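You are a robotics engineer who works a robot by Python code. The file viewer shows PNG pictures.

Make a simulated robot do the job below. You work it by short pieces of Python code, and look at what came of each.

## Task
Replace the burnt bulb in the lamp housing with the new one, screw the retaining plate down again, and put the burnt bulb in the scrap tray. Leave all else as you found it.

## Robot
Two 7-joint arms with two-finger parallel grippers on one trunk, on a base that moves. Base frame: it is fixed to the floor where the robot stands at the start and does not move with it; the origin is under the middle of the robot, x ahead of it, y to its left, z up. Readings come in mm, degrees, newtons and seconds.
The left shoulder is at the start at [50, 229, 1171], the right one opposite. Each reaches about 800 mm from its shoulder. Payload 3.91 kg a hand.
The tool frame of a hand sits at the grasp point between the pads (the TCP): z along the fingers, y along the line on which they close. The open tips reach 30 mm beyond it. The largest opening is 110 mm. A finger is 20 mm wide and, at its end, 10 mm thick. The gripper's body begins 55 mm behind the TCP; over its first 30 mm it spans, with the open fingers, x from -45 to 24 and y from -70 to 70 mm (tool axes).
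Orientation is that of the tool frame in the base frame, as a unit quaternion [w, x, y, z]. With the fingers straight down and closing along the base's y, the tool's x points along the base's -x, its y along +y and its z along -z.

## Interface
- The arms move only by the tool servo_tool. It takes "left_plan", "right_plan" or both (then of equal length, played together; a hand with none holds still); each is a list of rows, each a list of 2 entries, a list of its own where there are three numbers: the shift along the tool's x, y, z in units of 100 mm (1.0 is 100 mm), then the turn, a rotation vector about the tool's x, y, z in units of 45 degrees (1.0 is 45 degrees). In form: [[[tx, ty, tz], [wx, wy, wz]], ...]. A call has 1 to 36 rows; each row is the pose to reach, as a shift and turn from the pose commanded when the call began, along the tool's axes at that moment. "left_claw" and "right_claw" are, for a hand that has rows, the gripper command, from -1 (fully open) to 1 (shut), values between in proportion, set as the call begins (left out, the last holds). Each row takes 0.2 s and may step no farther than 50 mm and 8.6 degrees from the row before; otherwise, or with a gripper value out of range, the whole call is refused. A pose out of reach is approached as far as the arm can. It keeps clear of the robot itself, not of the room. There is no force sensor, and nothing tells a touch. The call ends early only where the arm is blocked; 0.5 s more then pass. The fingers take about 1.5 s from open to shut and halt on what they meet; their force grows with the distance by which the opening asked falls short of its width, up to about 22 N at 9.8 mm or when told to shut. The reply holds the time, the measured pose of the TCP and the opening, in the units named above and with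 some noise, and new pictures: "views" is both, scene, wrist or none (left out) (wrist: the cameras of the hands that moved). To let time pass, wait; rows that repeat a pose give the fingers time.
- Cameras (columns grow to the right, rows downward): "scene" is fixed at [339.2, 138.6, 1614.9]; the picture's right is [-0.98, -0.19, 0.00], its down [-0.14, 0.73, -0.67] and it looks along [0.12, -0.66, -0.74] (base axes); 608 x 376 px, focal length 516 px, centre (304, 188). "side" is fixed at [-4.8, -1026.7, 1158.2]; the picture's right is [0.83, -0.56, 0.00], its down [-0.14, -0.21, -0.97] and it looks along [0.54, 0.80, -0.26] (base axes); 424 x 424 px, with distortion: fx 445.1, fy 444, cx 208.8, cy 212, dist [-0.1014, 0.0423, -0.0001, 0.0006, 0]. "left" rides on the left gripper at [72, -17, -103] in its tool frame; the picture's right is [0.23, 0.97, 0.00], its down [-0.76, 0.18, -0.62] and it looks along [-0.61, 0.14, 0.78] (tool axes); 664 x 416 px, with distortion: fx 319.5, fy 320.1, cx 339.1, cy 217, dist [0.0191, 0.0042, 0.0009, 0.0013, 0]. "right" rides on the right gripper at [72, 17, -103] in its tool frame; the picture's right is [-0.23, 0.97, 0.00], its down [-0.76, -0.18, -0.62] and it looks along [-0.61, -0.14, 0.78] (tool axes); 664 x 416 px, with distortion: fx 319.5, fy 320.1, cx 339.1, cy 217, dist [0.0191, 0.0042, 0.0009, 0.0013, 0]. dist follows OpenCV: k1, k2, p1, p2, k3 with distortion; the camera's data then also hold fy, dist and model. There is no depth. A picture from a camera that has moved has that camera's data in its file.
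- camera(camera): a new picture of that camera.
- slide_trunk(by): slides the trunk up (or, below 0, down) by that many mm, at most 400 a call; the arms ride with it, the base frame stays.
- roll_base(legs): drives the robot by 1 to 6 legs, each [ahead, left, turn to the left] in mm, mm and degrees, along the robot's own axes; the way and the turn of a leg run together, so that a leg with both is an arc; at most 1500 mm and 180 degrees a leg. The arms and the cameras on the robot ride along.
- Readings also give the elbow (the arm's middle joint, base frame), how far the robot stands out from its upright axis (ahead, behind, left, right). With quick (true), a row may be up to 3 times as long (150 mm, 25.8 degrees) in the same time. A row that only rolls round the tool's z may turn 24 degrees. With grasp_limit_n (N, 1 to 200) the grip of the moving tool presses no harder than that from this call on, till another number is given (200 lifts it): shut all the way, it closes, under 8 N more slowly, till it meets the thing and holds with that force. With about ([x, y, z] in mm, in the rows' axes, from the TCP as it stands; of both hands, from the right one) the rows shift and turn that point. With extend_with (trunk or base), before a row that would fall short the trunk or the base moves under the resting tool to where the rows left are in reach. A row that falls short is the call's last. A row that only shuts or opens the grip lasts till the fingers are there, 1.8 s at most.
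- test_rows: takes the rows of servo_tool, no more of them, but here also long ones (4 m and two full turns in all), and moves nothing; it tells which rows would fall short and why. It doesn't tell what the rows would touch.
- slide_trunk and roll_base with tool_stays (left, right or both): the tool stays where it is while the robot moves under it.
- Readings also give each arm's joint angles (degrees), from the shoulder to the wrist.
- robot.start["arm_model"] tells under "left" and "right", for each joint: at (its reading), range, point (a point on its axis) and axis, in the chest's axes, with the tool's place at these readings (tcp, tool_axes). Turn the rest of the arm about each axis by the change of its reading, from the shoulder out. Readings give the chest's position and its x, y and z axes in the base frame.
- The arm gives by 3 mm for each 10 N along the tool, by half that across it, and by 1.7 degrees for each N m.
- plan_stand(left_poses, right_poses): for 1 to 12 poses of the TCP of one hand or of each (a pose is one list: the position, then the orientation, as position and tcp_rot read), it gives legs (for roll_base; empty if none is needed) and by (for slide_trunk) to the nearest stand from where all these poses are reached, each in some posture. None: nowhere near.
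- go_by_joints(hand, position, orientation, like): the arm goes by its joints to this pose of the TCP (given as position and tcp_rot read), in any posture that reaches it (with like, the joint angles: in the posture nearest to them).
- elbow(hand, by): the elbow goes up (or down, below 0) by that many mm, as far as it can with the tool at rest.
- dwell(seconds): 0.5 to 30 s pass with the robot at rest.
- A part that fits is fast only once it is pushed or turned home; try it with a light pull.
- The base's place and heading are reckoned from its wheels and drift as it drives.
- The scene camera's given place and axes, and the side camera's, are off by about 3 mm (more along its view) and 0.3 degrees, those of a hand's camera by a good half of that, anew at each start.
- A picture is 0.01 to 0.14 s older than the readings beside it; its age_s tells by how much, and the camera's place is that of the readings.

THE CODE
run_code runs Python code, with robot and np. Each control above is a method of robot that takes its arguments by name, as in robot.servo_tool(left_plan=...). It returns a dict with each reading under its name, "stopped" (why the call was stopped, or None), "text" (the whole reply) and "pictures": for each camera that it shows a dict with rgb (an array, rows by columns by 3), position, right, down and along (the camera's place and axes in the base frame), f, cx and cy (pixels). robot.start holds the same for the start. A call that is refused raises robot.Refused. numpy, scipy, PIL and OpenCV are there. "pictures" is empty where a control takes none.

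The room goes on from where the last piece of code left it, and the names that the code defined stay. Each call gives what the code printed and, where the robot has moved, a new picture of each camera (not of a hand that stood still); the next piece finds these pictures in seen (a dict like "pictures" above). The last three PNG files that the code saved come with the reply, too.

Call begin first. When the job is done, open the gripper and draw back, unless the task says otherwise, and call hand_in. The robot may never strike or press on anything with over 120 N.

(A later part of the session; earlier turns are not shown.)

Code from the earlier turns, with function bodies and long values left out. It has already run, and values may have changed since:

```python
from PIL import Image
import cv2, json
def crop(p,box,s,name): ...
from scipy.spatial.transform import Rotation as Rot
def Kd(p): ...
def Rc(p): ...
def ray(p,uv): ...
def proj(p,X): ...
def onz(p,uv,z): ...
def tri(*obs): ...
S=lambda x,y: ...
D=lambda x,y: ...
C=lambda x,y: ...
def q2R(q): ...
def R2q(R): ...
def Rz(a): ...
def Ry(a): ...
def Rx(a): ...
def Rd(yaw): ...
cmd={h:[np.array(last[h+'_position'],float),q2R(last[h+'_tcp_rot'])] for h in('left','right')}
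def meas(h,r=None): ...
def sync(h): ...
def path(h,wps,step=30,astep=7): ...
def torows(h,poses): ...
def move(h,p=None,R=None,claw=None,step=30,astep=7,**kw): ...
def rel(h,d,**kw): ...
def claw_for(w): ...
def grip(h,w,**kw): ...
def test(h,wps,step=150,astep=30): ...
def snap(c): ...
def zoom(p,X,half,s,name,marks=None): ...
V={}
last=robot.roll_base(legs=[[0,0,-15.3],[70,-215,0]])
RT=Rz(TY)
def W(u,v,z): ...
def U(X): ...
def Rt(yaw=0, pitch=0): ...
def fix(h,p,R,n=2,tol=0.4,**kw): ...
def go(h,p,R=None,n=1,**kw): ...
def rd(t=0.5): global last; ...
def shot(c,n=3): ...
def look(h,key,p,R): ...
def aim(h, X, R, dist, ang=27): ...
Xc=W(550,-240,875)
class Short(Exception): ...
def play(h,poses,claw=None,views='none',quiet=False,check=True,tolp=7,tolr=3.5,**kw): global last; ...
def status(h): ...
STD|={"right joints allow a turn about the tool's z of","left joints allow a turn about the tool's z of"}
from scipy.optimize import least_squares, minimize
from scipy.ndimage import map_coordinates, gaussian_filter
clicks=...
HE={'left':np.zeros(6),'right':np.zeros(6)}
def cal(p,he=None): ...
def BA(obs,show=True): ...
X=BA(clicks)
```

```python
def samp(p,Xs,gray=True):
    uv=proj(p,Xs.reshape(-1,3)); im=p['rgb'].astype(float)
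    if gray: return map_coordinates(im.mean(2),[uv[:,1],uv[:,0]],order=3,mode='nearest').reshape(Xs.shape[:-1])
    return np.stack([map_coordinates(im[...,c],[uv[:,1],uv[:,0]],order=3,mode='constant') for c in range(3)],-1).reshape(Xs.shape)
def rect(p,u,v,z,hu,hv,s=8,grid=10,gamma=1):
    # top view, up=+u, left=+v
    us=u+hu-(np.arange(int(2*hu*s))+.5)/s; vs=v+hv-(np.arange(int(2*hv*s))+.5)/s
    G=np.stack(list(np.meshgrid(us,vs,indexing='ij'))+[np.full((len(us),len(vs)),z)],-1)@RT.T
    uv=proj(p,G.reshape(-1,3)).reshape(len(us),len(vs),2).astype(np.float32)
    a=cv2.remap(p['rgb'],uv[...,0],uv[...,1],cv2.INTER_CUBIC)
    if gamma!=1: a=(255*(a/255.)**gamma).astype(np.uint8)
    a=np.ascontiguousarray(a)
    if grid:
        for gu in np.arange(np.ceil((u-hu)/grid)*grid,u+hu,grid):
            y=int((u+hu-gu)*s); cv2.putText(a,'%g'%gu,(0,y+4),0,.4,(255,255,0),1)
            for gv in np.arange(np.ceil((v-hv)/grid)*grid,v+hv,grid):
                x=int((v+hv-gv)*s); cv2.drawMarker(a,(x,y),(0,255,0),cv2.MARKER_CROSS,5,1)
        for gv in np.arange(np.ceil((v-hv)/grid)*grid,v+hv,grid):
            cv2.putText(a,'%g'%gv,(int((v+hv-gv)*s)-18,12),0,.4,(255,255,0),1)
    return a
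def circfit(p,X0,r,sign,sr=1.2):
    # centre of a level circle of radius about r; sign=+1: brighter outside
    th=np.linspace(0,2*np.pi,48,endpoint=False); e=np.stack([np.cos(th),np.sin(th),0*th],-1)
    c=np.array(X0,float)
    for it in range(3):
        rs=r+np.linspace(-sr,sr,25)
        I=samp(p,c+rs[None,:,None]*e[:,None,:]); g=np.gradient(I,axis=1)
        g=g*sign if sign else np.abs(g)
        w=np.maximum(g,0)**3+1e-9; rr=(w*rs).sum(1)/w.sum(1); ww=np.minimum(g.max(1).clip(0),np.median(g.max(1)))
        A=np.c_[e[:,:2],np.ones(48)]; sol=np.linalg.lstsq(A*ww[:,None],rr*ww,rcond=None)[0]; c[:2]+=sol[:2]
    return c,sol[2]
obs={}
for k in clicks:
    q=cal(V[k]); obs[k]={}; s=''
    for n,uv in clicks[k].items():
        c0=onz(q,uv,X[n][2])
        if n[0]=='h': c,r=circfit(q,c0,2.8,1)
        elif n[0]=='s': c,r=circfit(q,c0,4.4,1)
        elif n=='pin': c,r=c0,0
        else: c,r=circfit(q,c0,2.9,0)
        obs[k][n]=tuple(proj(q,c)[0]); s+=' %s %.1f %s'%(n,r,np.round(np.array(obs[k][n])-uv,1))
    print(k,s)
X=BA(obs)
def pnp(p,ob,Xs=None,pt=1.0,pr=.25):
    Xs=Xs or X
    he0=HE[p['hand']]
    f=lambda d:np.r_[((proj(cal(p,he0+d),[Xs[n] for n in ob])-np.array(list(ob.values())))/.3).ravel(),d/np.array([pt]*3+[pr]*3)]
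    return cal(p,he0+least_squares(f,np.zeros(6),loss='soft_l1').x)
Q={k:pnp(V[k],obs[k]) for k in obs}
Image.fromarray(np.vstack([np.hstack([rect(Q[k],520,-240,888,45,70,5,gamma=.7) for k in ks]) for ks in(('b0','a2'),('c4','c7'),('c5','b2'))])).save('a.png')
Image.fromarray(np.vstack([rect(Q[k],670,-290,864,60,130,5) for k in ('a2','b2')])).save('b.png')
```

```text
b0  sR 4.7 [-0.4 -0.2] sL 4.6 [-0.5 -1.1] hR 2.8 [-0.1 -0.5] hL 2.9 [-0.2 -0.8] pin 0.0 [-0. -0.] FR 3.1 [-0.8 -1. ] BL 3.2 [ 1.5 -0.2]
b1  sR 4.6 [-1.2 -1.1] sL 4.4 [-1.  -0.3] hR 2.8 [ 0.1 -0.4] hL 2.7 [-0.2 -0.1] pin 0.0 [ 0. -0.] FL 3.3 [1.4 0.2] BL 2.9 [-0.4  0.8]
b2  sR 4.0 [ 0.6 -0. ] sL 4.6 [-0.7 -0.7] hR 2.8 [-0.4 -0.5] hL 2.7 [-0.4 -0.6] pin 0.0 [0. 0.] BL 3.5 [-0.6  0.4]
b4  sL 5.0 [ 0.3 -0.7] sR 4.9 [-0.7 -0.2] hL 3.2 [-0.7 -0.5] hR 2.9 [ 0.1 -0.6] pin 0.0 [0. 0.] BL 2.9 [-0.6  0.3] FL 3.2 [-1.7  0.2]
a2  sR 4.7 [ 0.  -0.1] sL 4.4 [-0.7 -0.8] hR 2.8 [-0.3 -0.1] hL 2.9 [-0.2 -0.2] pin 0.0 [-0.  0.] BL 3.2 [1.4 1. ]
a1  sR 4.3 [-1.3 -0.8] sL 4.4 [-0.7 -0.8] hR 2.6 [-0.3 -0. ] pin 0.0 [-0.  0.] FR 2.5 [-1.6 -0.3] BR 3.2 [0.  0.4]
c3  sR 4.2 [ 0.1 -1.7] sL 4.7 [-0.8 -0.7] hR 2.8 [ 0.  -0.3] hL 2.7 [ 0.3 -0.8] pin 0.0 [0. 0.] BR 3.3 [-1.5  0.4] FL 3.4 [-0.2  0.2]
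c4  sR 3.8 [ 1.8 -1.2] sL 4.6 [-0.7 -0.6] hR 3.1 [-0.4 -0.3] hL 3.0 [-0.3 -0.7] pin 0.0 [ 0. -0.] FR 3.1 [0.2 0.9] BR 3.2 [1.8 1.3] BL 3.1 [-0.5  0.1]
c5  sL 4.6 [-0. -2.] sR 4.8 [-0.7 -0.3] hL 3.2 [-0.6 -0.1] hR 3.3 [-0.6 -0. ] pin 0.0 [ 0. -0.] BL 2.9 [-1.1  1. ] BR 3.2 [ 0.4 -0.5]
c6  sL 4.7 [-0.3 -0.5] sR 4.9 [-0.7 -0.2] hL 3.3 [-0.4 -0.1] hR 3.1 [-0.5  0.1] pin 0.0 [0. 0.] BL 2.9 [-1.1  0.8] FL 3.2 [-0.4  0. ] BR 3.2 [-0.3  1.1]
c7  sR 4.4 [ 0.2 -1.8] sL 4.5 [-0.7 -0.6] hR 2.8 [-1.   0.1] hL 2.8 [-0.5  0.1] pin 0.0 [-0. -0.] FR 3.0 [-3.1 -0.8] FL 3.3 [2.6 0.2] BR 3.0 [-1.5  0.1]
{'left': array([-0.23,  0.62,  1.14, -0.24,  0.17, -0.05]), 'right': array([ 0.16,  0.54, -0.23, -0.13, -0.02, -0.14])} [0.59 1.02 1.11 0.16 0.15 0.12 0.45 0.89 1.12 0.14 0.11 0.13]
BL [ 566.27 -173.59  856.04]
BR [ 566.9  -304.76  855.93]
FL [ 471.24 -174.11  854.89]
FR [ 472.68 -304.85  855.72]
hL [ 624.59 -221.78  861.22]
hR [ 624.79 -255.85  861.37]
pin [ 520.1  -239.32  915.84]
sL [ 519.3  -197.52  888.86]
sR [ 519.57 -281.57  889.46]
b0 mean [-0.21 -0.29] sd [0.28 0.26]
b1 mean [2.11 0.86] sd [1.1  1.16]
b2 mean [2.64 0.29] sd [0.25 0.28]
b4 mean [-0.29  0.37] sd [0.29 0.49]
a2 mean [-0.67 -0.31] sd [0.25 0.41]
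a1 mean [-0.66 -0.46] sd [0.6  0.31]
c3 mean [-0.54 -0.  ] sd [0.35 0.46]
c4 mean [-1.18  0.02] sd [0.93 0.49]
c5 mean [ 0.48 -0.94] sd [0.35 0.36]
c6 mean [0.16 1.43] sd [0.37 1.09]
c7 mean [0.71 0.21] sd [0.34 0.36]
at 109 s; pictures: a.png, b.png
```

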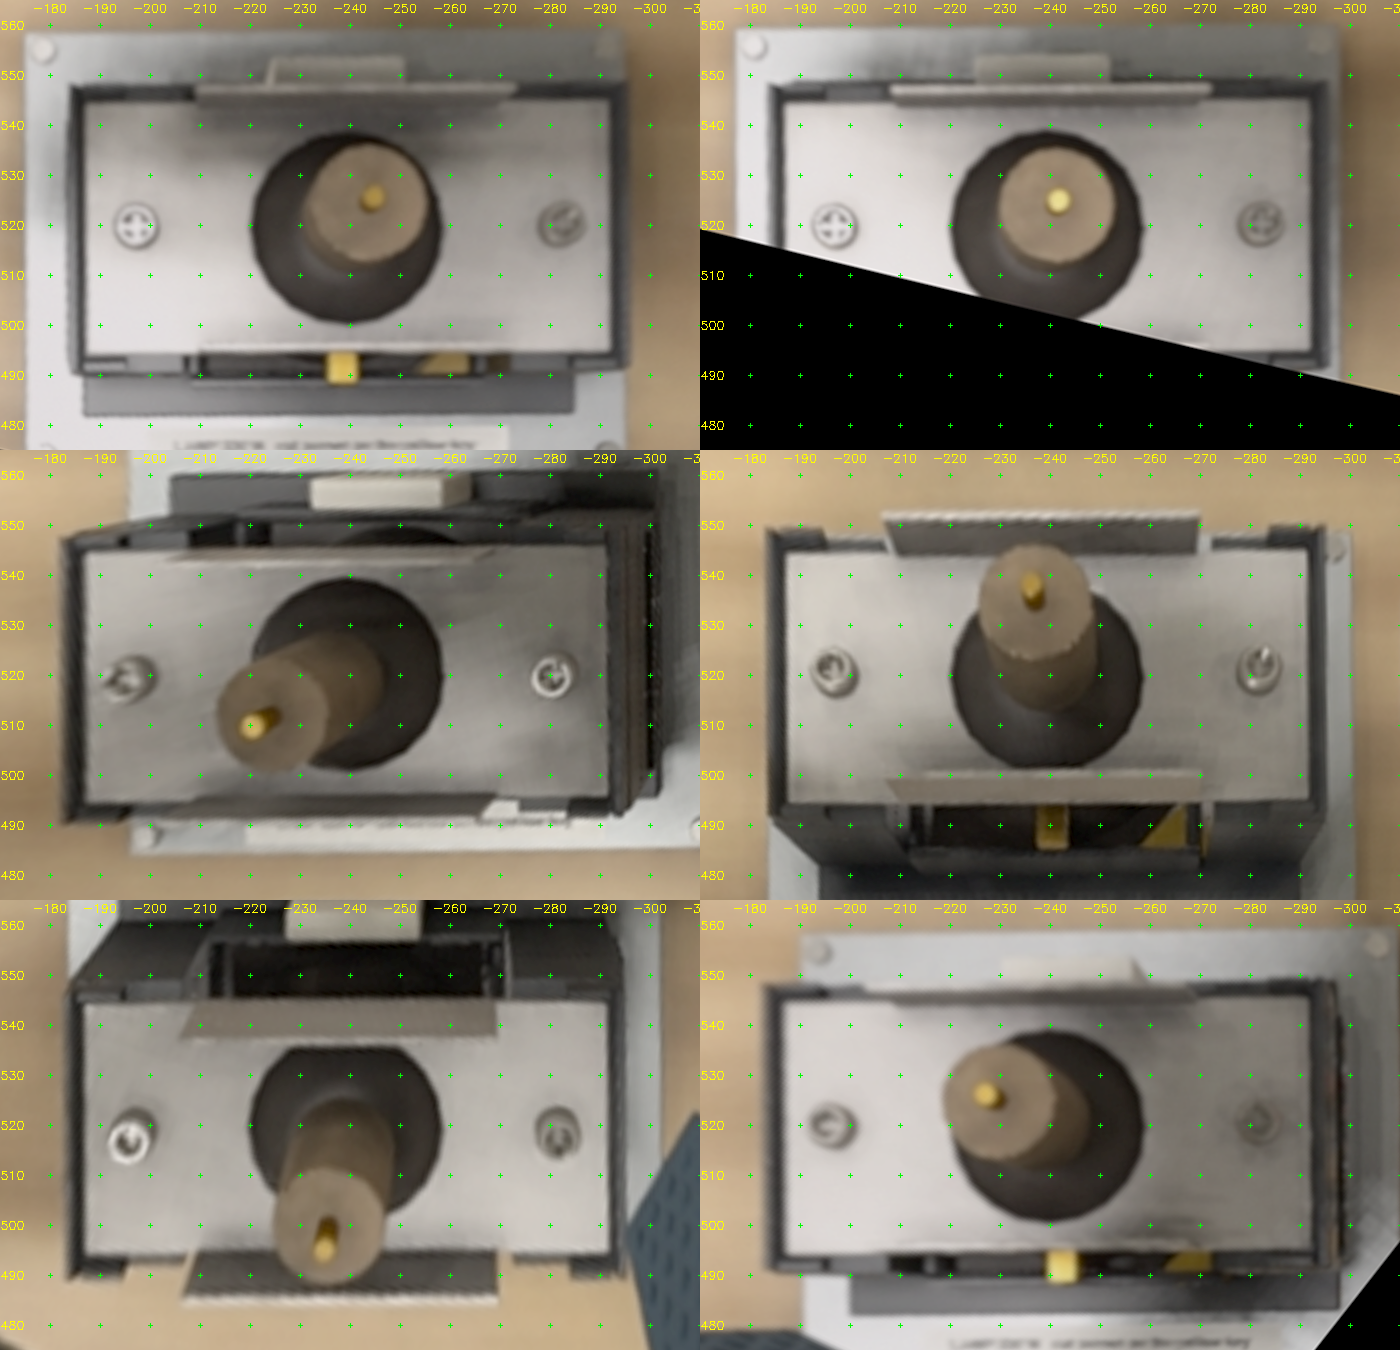

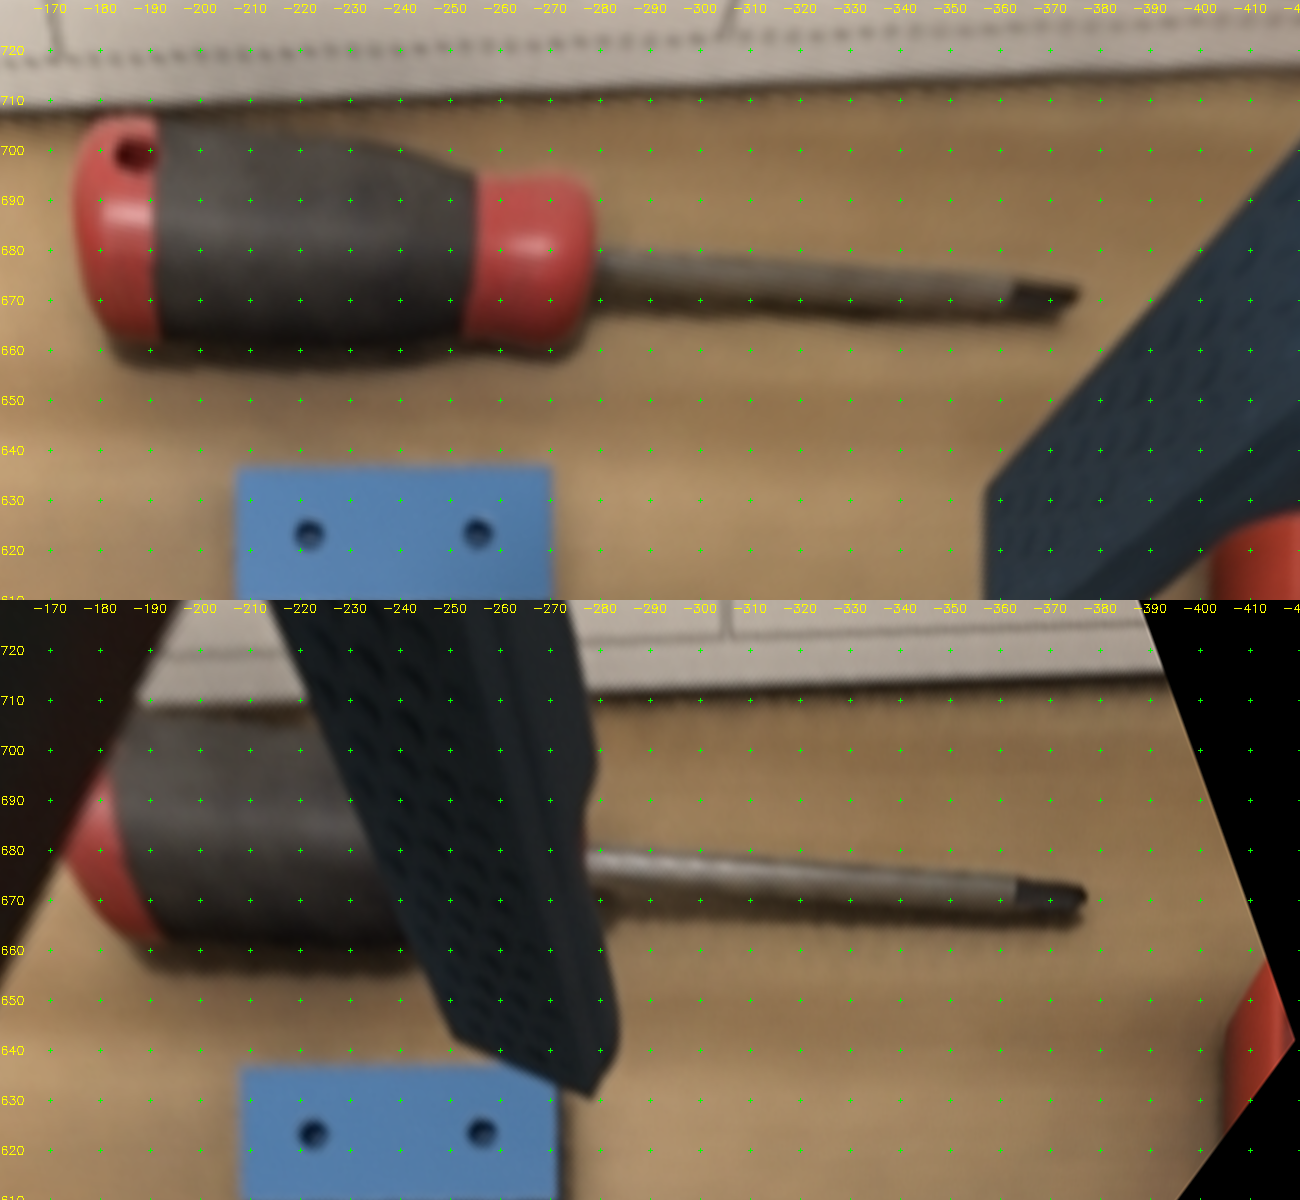

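```python
def rp(q,u,v,z): return (q,proj(q,W(u,v,z))[0])
t,e=tri(rp(Q['a2'],671.5,-376,864),rp(Q['b2'],671,-377.3,864),(Q['c6'],(628,99)),(Q['a1'],(329.5,233)));print('tip',U(t),e)
rd(); sync('right')
move('right',W(560,-330,1040),Rt(-60),quiet=True)
look('right','d0',W(650,-262,985),Rt(-93.5))
Image.fromarray(V['d0']['rgb']).resize((1328,832),Image.BICUBIC).save('a.png')
```

```text
tip [ 675.42 -379.31  858.11] [0.55 0.51 0.47 1.33]
d0 [ 652.22 -263.88  988.9 ] [ 2.22 -1.88  3.9 ] [83.7, 9.5, -79.6, 56.7, -100.1, 94.3, -39.6] chest [14.6, -224.5, 1189.9]
at 115 s; pictures: scene, right, side, a.png
```

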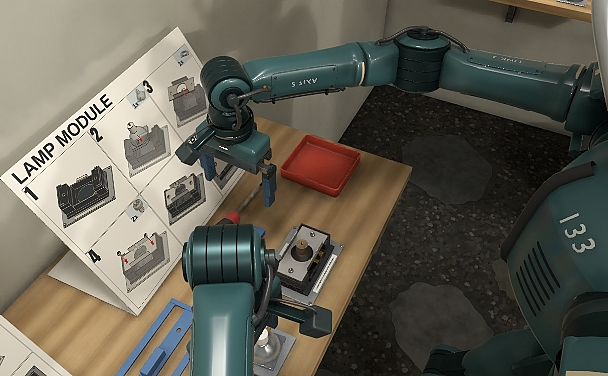

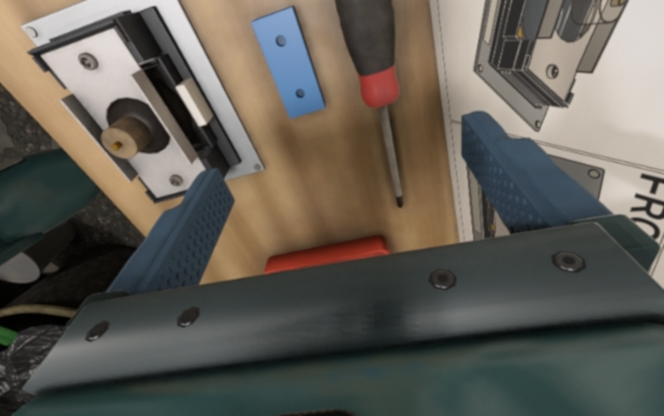

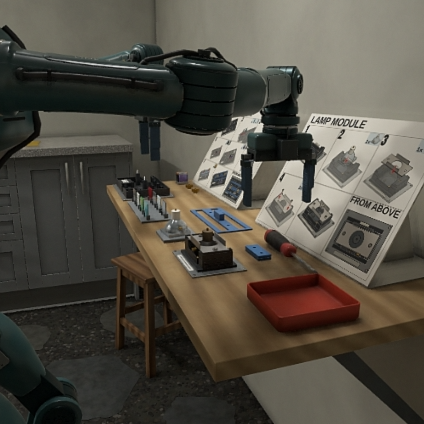

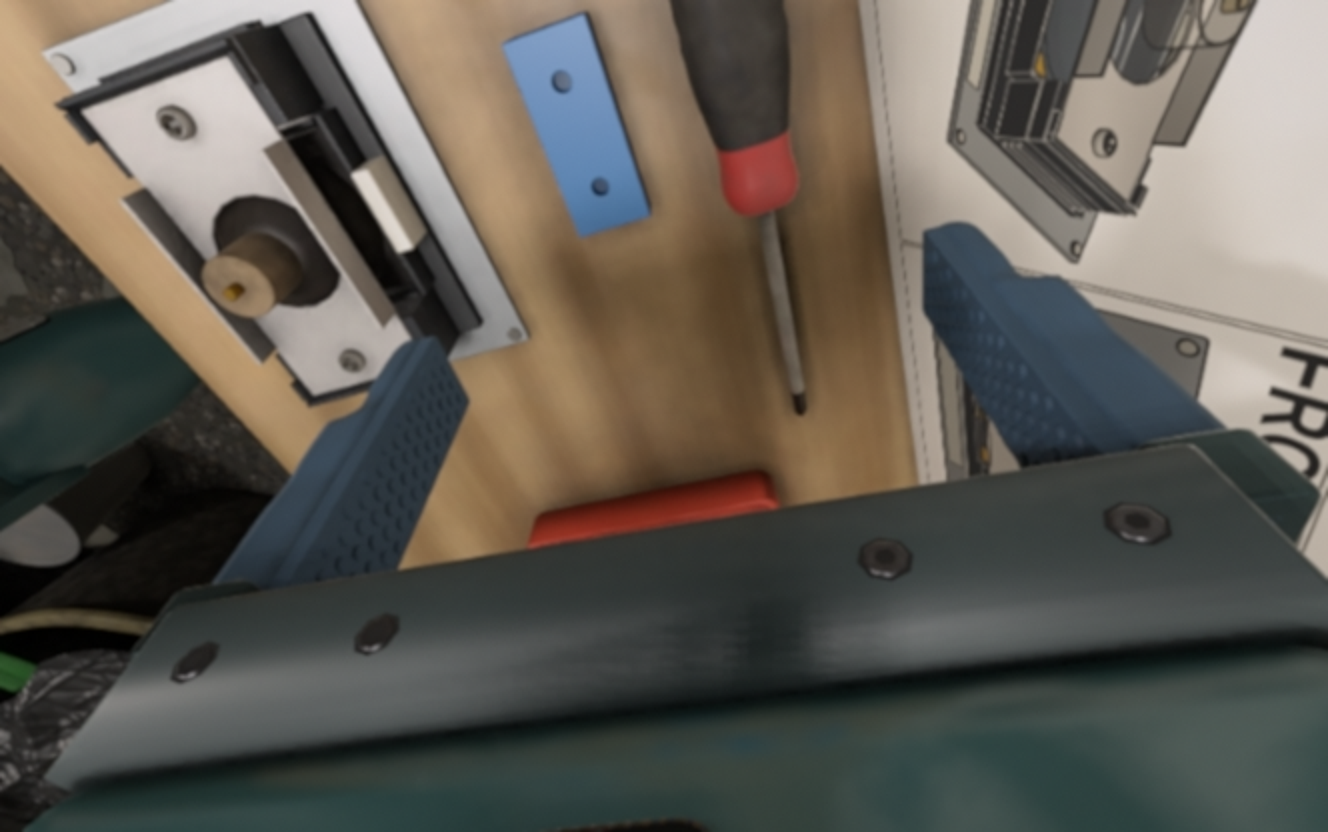

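```python
def autopnp(p,names=('hL','hR','sL','sR'),show=False):
    q=cal(p); ob={}
    for n in names:
        uv=proj(q,X[n])[0]
        if not(8<uv[0]<656 and 8<uv[1]<408): continue
        r={'h':2.9,'s':4.6}.get(n[0],3.1)
        c,r=circfit(q,X[n],r,1 if n[0] in'hs' else 0,sr=1.8); c,r=circfit(q,c,r,1 if n[0] in'hs' else 0,sr=1.0); ob[n]=proj(q,c)[0]
        if show: print(n,U(c-X[n]),r)
    return pnp(p,ob)
Q['d0']=autopnp(V['d0'],show=True)
def axview(q,A,d,s0,s1,hw,s=6,marks=(),grid=10):
    d=d/np.linalg.norm(d); n=np.cross(d,A-q['position']); n/=np.linalg.norm(n)
    ss=s0+(np.arange(int((s1-s0)*s))+.5)/s; ws=hw-(np.arange(int(2*hw*s))+.5)/s
    G=A+ss[None,:,None]*d+ws[:,None,None]*n
    uv=proj(q,G.reshape(-1,3)).reshape(len(ws),len(ss),2).astype(np.float32)
    a=np.ascontiguousarray(cv2.remap(q['rgb'],uv[...,0],uv[...,1],cv2.INTER_CUBIC))
    if grid:
      for g in np.arange(np.ceil(s0/grid)*grid,s1,grid):
        x=int((g-s0)*s); cv2.putText(a,'%g'%g,(x-10,10),0,.35,(255,255,0),1)
        for w in np.arange(-(hw//grid)*grid,hw,grid): cv2.drawMarker(a,(x,int((hw-w)*s)),(0,255,0),cv2.MARKER_CROSS,5,1)
    return a
t,e=tri(rp(Q['a2'],671.5,-376,864),rp(Q['b2'],671,-377.3,864),(Q['c6'],(628,99)),(Q['d0'],(399.7,206.5)));print('tip',U(t),e)
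A=t; B=W(683,-178,868)
Image.fromarray(np.vstack([axview(Q[k],A,B-A,-10,215,22) for k in('a2','b4','c4','d0','a1')])).save('a.png')
print('board',U(tri(rp(Q['a2'],722.5,-305,864),rp(Q['b2'],722.3,-305.5,864),(Q['d0'],(452,120.5)))[0]))
```

```text
hL [0.28 2.33 0.  ] 3.358414976837797
hR [0.22 2.23 0.  ] 3.145252698296153
sL [-1.14  2.45  0.  ] 4.888847688360142
sR [-0.36  1.83  0.  ] 5.011785949931303
tip [ 675.67 -378.94  858.29] [0.59 0.12 0.51 1.2 ]
board [ 725.68 -306.03  861.2 ]
at 115 s; pictures: a.png
```

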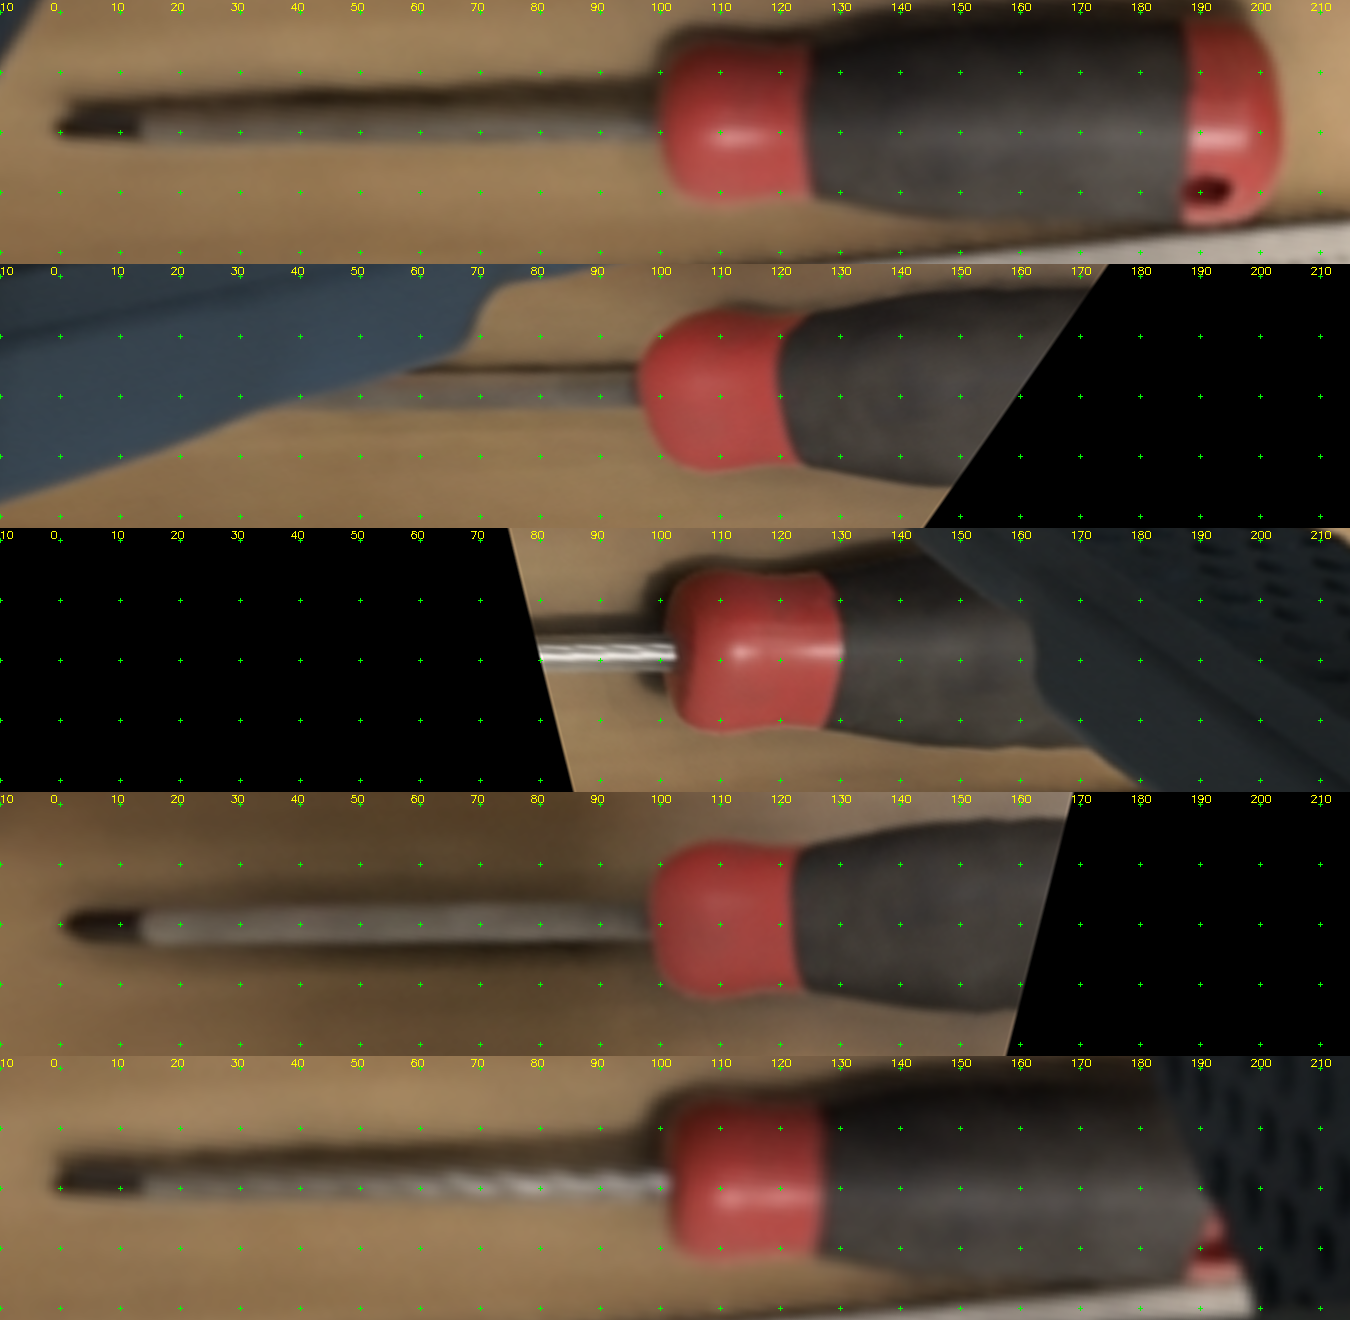

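```python
SD_A=W(675.7,-379,858.3); SD_B=W(681.7,-179,866); SD_d=(SD_B-SD_A)/np.linalg.norm(SD_B-SD_A)
def frame(x,z):
    z=np.array(z,float);z/=np.linalg.norm(z); x=np.array(x,float); x=x-z*(x@z); x/=np.linalg.norm(x); return np.c_[x,np.cross(z,x),z]
zz=W(np.sin(np.radians(2)),0,-1); zz-=SD_d*(zz@SD_d)
Rg=frame(SD_d,zz)
pg=SD_A+SD_d*114-Rg[:,2]*21
print(U(pg))
grip('right',46)
test('right',[(pg+[0,0,50],Rg),(pg,Rg)])
sync('right')
look('right','d1',pg+[0,0,45],Rg)
Q['d1']=autopnp(V['d1'],('hL','hR'),show=True)
print(U(Q['d1']['position']-V['d1']['position']), U(cal(V['d1'])['position']-V['d1']['position']))
Image.fromarray(np.vstack([axview(q,SD_A,SD_d,-10,215,22) for q in(Q['d1'],cal(V['d1']))])).save('a.png')
```

```text
[ 678.36 -265.92  883.66]
right uvz [ 652.25 -263.98  988.9 ] err [ 2.25 -1.98  3.9 ] rerr [0.07 0.09 0.11] open 45.9 J [83.7, 9.5, -79.6, 56.7, -100.1, 94.3, -39.6] t 115.7
every row is in reach
d1 [ 677.77 -262.63  927.5 ] [-0.59  3.29 -1.16] [79.0, 5.9, -81.5, 46.3, -102.8, 84.8, -47.7] chest [14.6, -224.4, 1189.9]
hL [1.25 1.54 0.  ] 3.1329556371066496
hR [1.3  1.78 0.  ] 3.007705954373302
[-0.47 -1.2   1.17] [ 0.07 -0.33  0.51]
at 118 s; pictures: scene, right, side, a.png
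```

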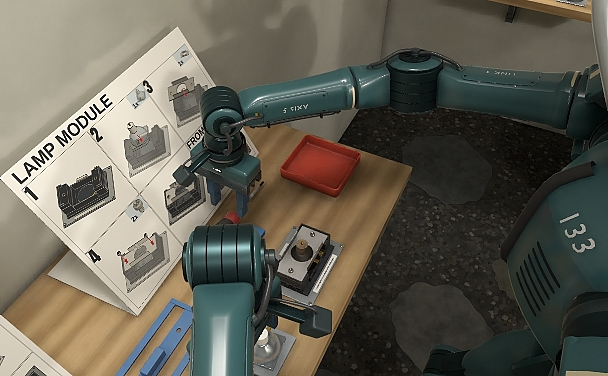

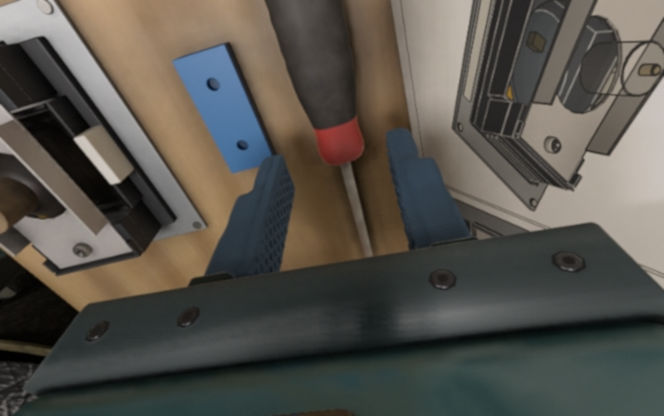

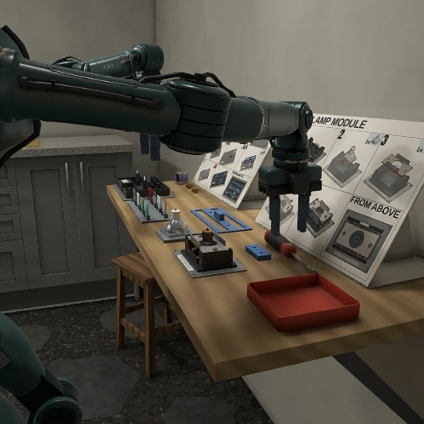

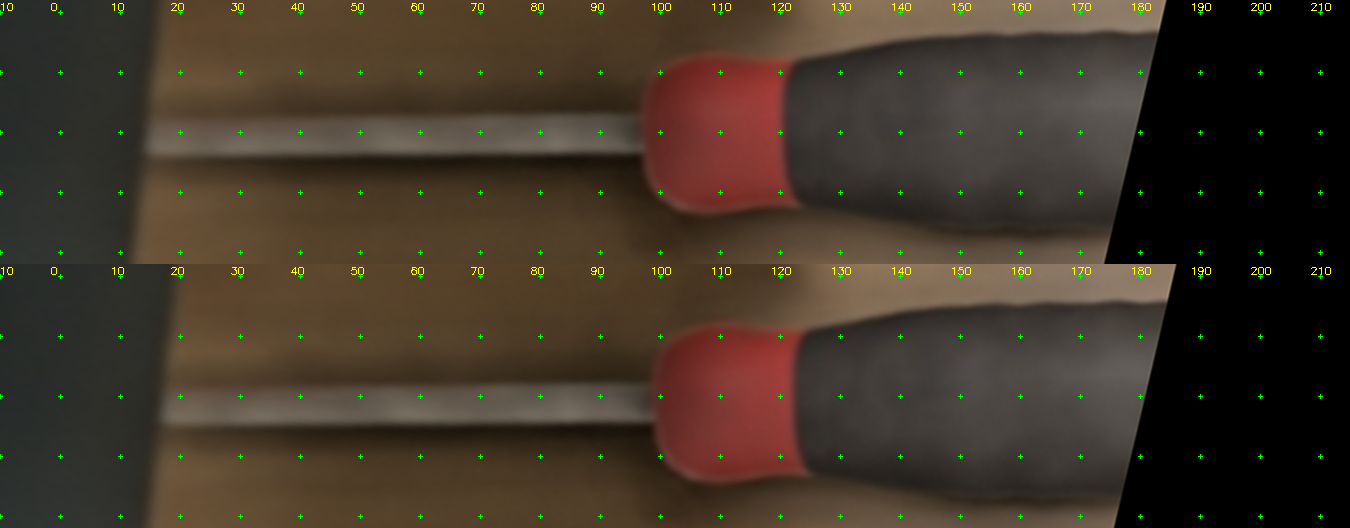

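```python
def nudge(h,p,gain=1.0,**kw):
    # shift the command by the measured error
    e=np.array(p)-meas(h)[0]; return play(h,[(cmd[h][0]+gain*e,cmd[h][1])]*2,**kw)
def rebias(h,d):
    cmd[h][0]=cmd[h][0]+np.array(d,float)
rebias('right',W(-0.6,2.5,-1.5))
move('right',pg+W(0.5,0,10),Rg,step=12)
rd(); status('right')
move('right',pg+W(0.5,0,0.5),Rg,step=5)
rd(); status('right')
V['d2']=shot('right')
Image.fromarray(V['d2']['rgb']).resize((1328,832),Image.BICUBIC).save('a.png')
```

```text
right uvz [ 678.26 -267.57  892.6 ] err [-0.6  -1.65 -1.06] rerr [-0.25 -0.16  0.08] open 45.9 J [76.2, 5.0, -82.5, 43.3, -103.7, 81.4, -49.5] t 118.8
right uvz [ 678.4  -267.32  892.3 ] err [-0.45 -1.4  -1.36] rerr [-0.25 -0.16  0.08] open 45.9 J [76.2, 5.0, -82.5, 43.2, -103.7, 81.3, -49.6] t 119.3
right uvz [ 679.98 -267.42  883.9 ] err [ 1.12 -1.5  -0.26] rerr [-0.25 -0.16  0.08] open 45.9 J [75.5, 4.3, -82.8, 41.5, -103.9, 80.3, -50.4] t 120.1
right uvz [ 679.86 -267.35  883.8 ] err [ 1.   -1.43 -0.36] rerr [-0.25 -0.16  0.08] open 45.9 J [75.5, 4.3, -82.8, 41.6, -103.9, 80.3, -50.4] t 120.6
at 121 s; pictures: scene, right, side, a.png
```

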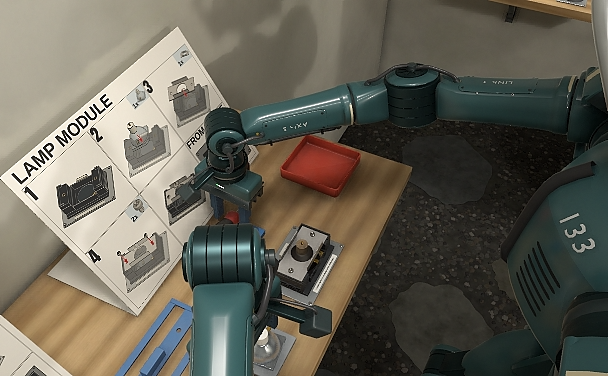

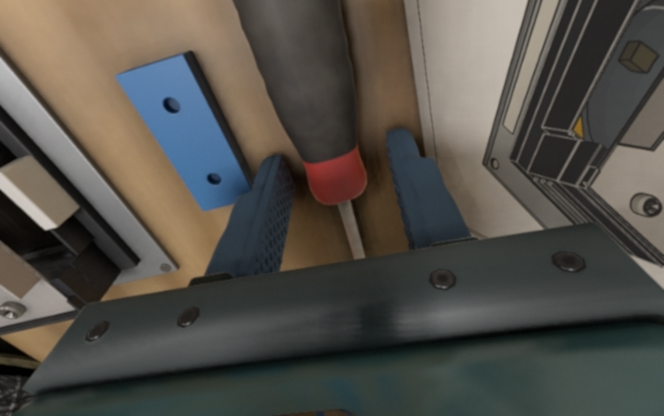

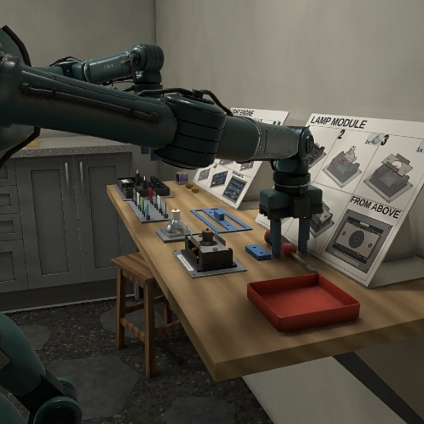

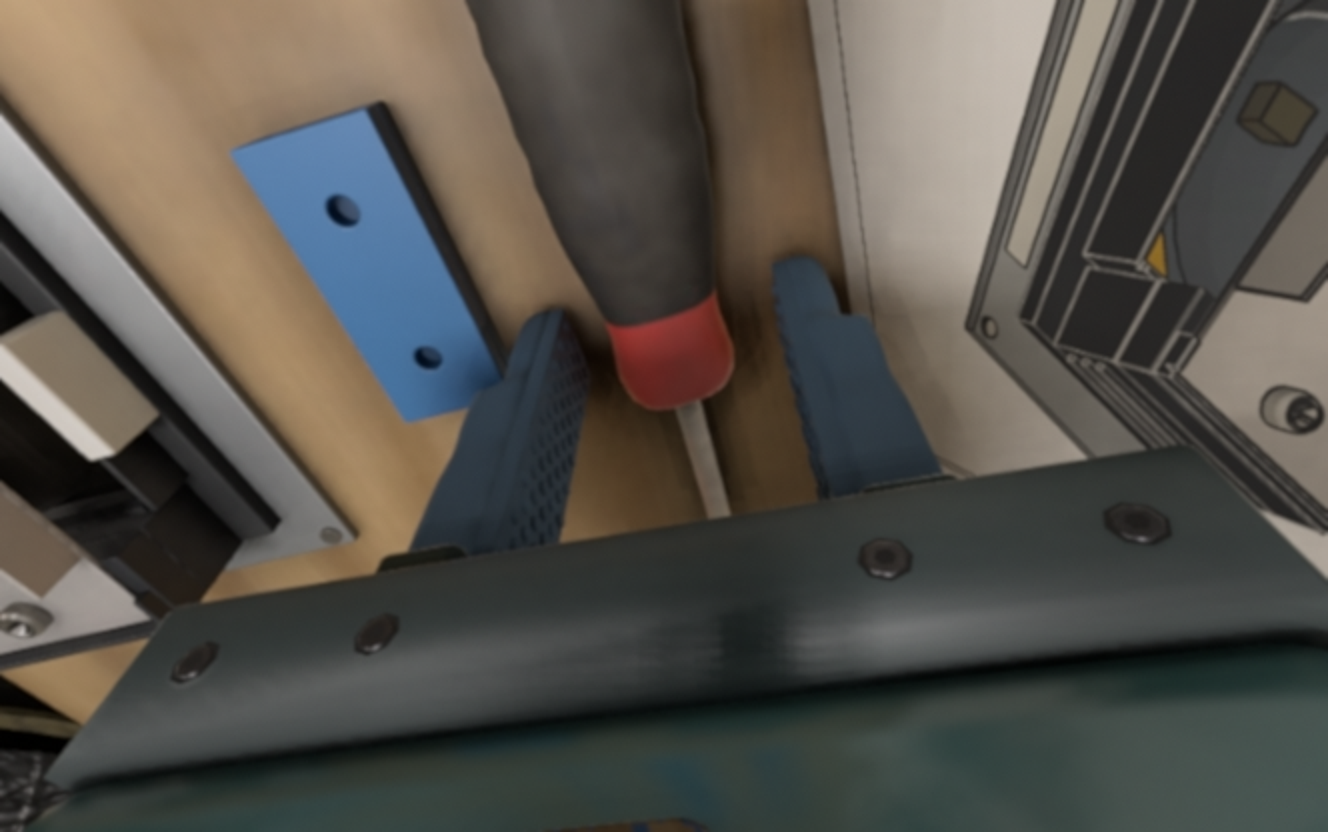

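```python
grip('right',0); rd(); status('right')
SD_pick=meas('right')
V['d3']=shot('right')
rel('right',W(-5,0,40),step=10); rd(); status('right')
V['d4']=shot('right')
Image.fromarray(np.hstack([V['d3']['rgb'],V['d4']['rgb']])).save('a.png')
```

```text
right uvz [ 679.86 -267.35  883.8 ] err [ 1.   -1.43 -0.36] rerr [-0.25 -0.16  0.08] open 26.8 J [75.5, 4.3, -82.8, 41.6, -103.9, 80.3, -50.4] t 121.3
right uvz [ 679.86 -267.35  883.8 ] err [ 1.   -1.43 -0.36] rerr [-0.25 -0.16  0.08] open 26.8 J [75.5, 4.3, -82.8, 41.6, -103.9, 80.3, -50.4] t 121.8
right uvz [ 673.44 -266.17  923.9 ] err [-0.42 -0.25 -0.26] rerr [-0.09 -0.15 -0.01] open 26.8 J [78.6, 7.2, -81.9, 48.5, -102.8, 84.6, -46.8] t 123.3
right uvz [ 673.41 -266.07  923.8 ] err [-0.45 -0.15 -0.36] rerr [-0.25 -0.16  0.08] open 26.8 J [78.6, 7.2, -81.9, 48.5, -102.8, 84.6, -46.8] t 123.8
at 124 s; pictures: scene, right, side, a.png
```

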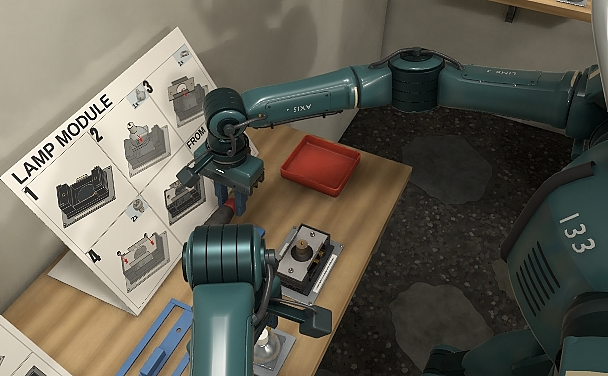

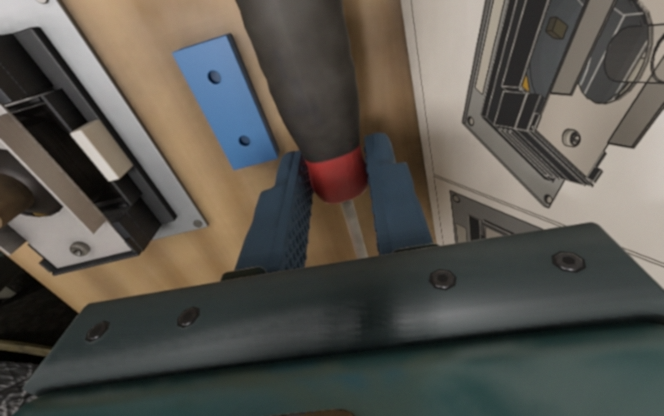

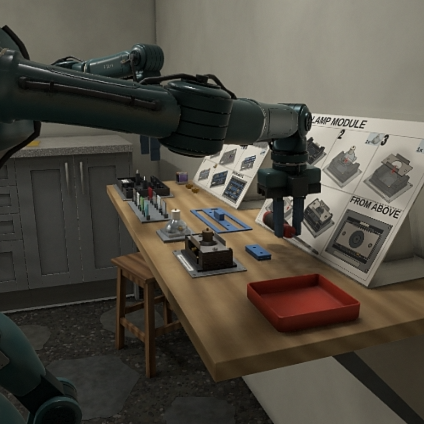

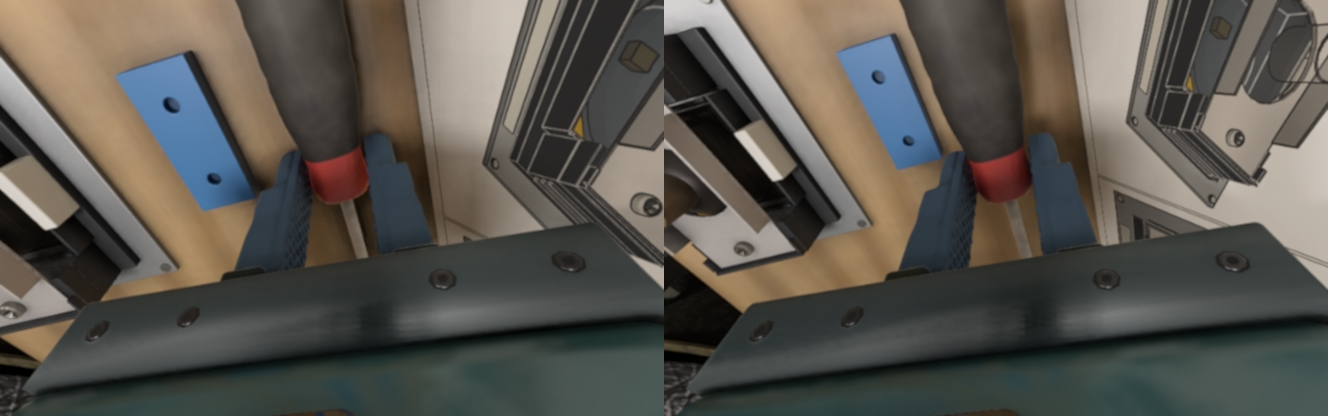

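```python
pR,RR=SD_pick
sdR_d=RR.T@SD_d; sdR_A=RR.T@(SD_A-pR); print(sdR_d,sdR_A)
sdR_d=np.array([1.,0,0]); sdR_A=np.array([-112.5,0,21.])
az=50
RH=frame([0,0,1],W(np.cos(np.radians(az)),np.sin(np.radians(az)),0))
pH=W(520,-250,1060)
move('right',W(600,-280,1000),None,quiet=True)
test('right',[(W(540,-280,1060),None),(pH,RH)])
move('right',W(540,-280,1060),None,quiet=True)
move('right',pH,RH); rd(); status('right')
```

```text
[ 1.  0. -0.] [-112.53   -1.79   21.62]
every row is in reach
right uvz [ 519.5  -249.96 1059.1 ] err [-0.5   0.04 -0.9 ] rerr [-0.18 -0.02 -0.1 ] open 26.8 J [22.0, 39.8, -40.7, 127.4, -154.1, 22.2, 20.3] t 129.3
right uvz [ 519.47 -249.87 1059.  ] err [-0.53  0.13 -1.  ] rerr [-0.34  0.07 -0.03] open 26.8 J [22.1, 39.8, -40.8, 127.5, -153.9, 22.3, 20.3] t 129.8
at 130 s; pictures: scene, right, side
```

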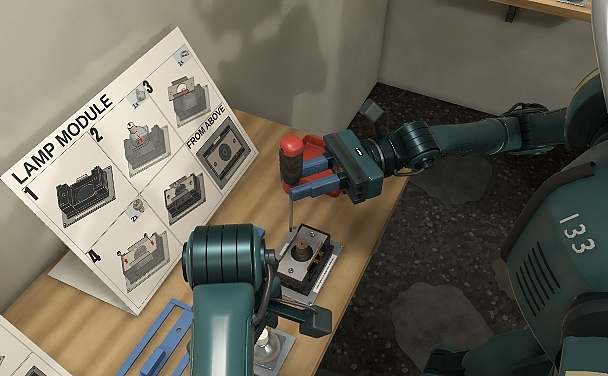

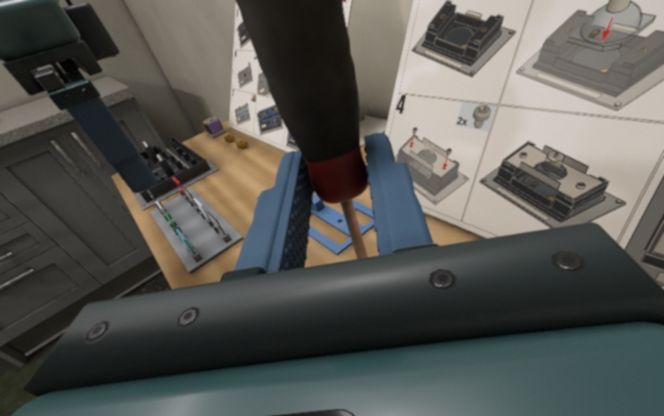

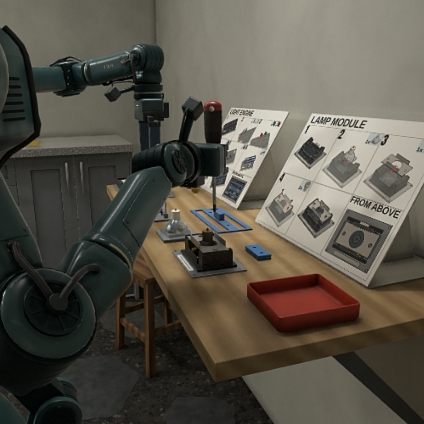

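```python
print('elbows',U(last['right_elbow']),U(last['left_elbow']))
sdR_A=np.array([-112.5,0,21.3])
def sd_in_R():
    p,R=meas('right'); return p+R@sdR_A,R@sdR_d
A,d=sd_in_R(); print(U(A),U(d))
rebias('left',W(-3,0.7,-0.3))
move('left',W(480,-20,1215),Rt(0),claw=claw_for(64),quiet=True)
look('left','e0',A+d*(204+30+25),Rt(50))
look('left','e1',A+d*(204+30+25),Rt(-40))
A,d=sd_in_R()
Image.fromarray(np.vstack([axview(cal(V[k]),A,d,-10,215,25) for k in('e0','e1')])).save('a.png')
Image.fromarray(np.hstack([V['e0']['rgb'],V['e1']['rgb']])).save('b.png')
```

```text
elbows [ 235.45 -630.65  967.1 ] [ 302.59  267.43 1206.8 ]
[ 533.02 -234.21  946.39] [0.   0.01 1.  ]
e0 [ 533.75 -234.76 1203.5 ] [ 0.39 -2.06 -1.88] [121.1, 4.5, -97.4, 69.0, -59.5, 96.7, -66.6] chest [14.6, -224.5, 1189.9]
e1 [ 532.89 -232.71 1204.2 ] [-0.47 -0.01 -1.18] [114.5, 4.7, -86.8, 68.6, -68.5, 103.2, -153.9] chest [14.3, -224.7, 1189.4]
at 139 s; pictures: scene, left, side, a.png, b.png
```

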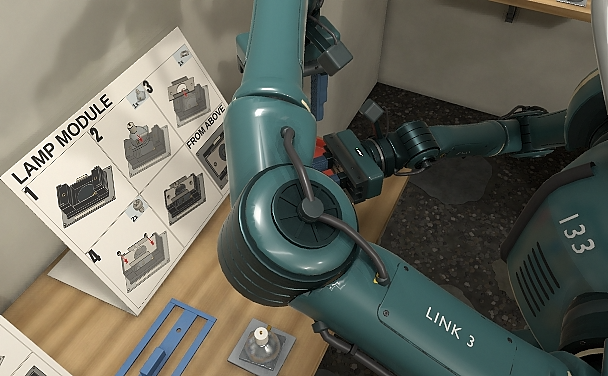

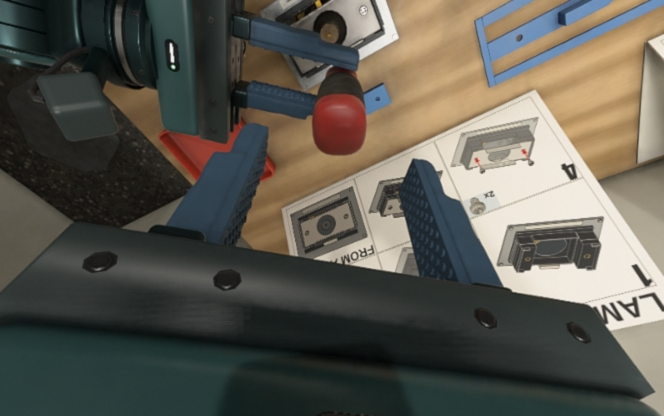

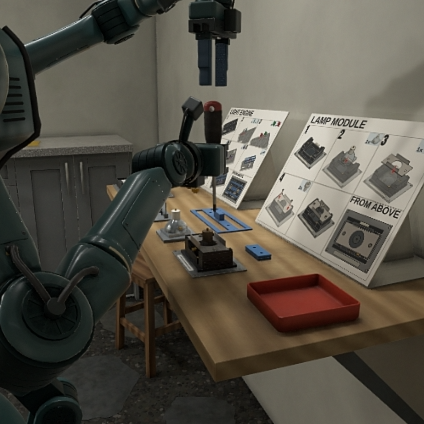

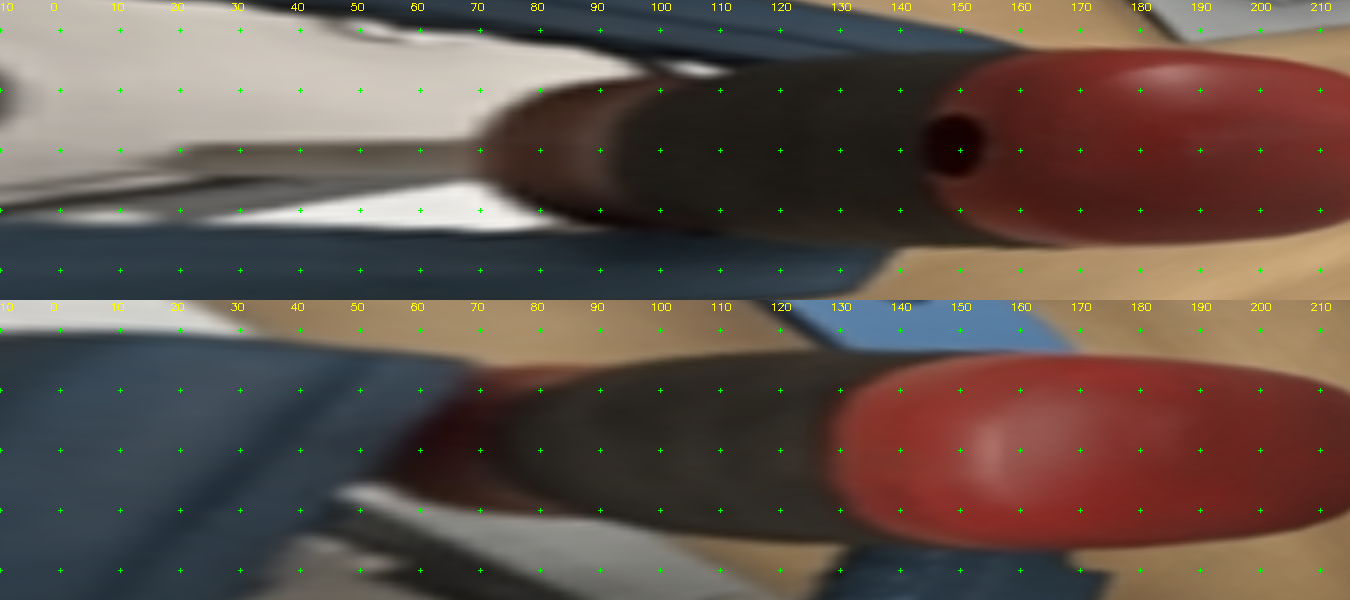

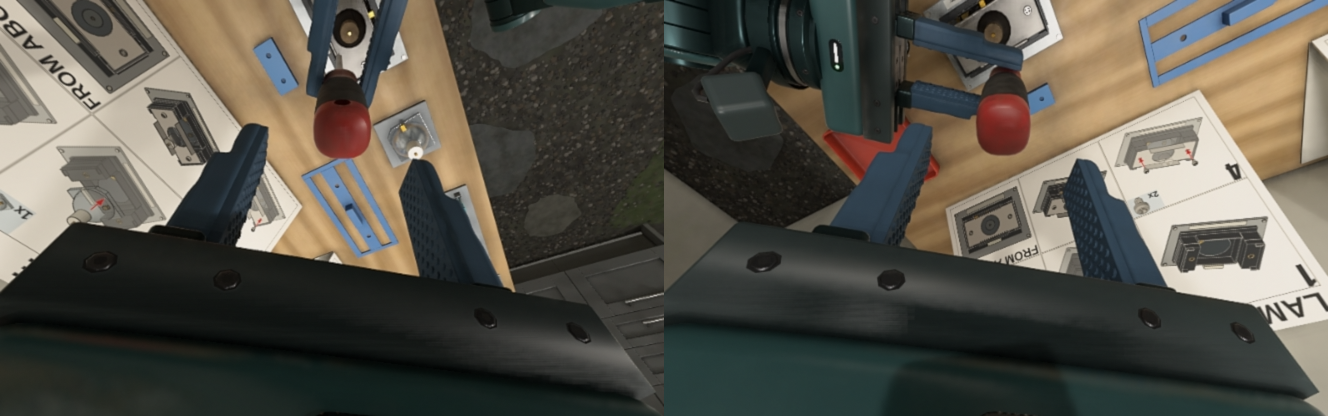

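```python
az_=lambda a:W(np.cos(np.radians(a)),np.sin(np.radians(a)),0)
A1=A+az_(140)*-2.4+az_(50)*3.0; B1=A+d*200+az_(140)*0.5+az_(50)*-0.2
d1=(B1-A1)/np.linalg.norm(B1-A1)
RD=frame(az_(140),-d1); pD=A1+d1*163
move('left',pD+d1*40,RD,step=15,quiet=True)
move('left',pD,RD,step=10); rd(); status('left')
for i in range(3):
    if np.linalg.norm((meas('left')[0]-pD)[:2])<0.6: break
    nudge('left',pD,0.8,quiet=True); rd(); print(U(meas('left')[0]-pD))
V['e2']=shot('left');V['e3']=shot('right')
Image.fromarray(np.hstack([V['e2']['rgb'],V['e3']['rgb']])).save('b.png')
```

```text
left uvz [ 532.88 -233.85 1110.  ] err [-0.68 -0.83  0.54] rerr [ 0.08  0.23 -0.28] open 64.5 J [106.7, 8.1, -92.3, 80.1, -74.7, 92.5, -149.0] t 141.0
left uvz [ 533.13 -233.99 1109.8 ] err [-0.43 -0.97  0.34] rerr [ 0.08  0.23 -0.28] open 64.5 J [106.7, 8.1, -92.3, 80.1, -74.7, 92.5, -149.0] t 141.5
[-0.25 -0.09 -1.16]
at 142 s; pictures: scene, left, side, b.png
```

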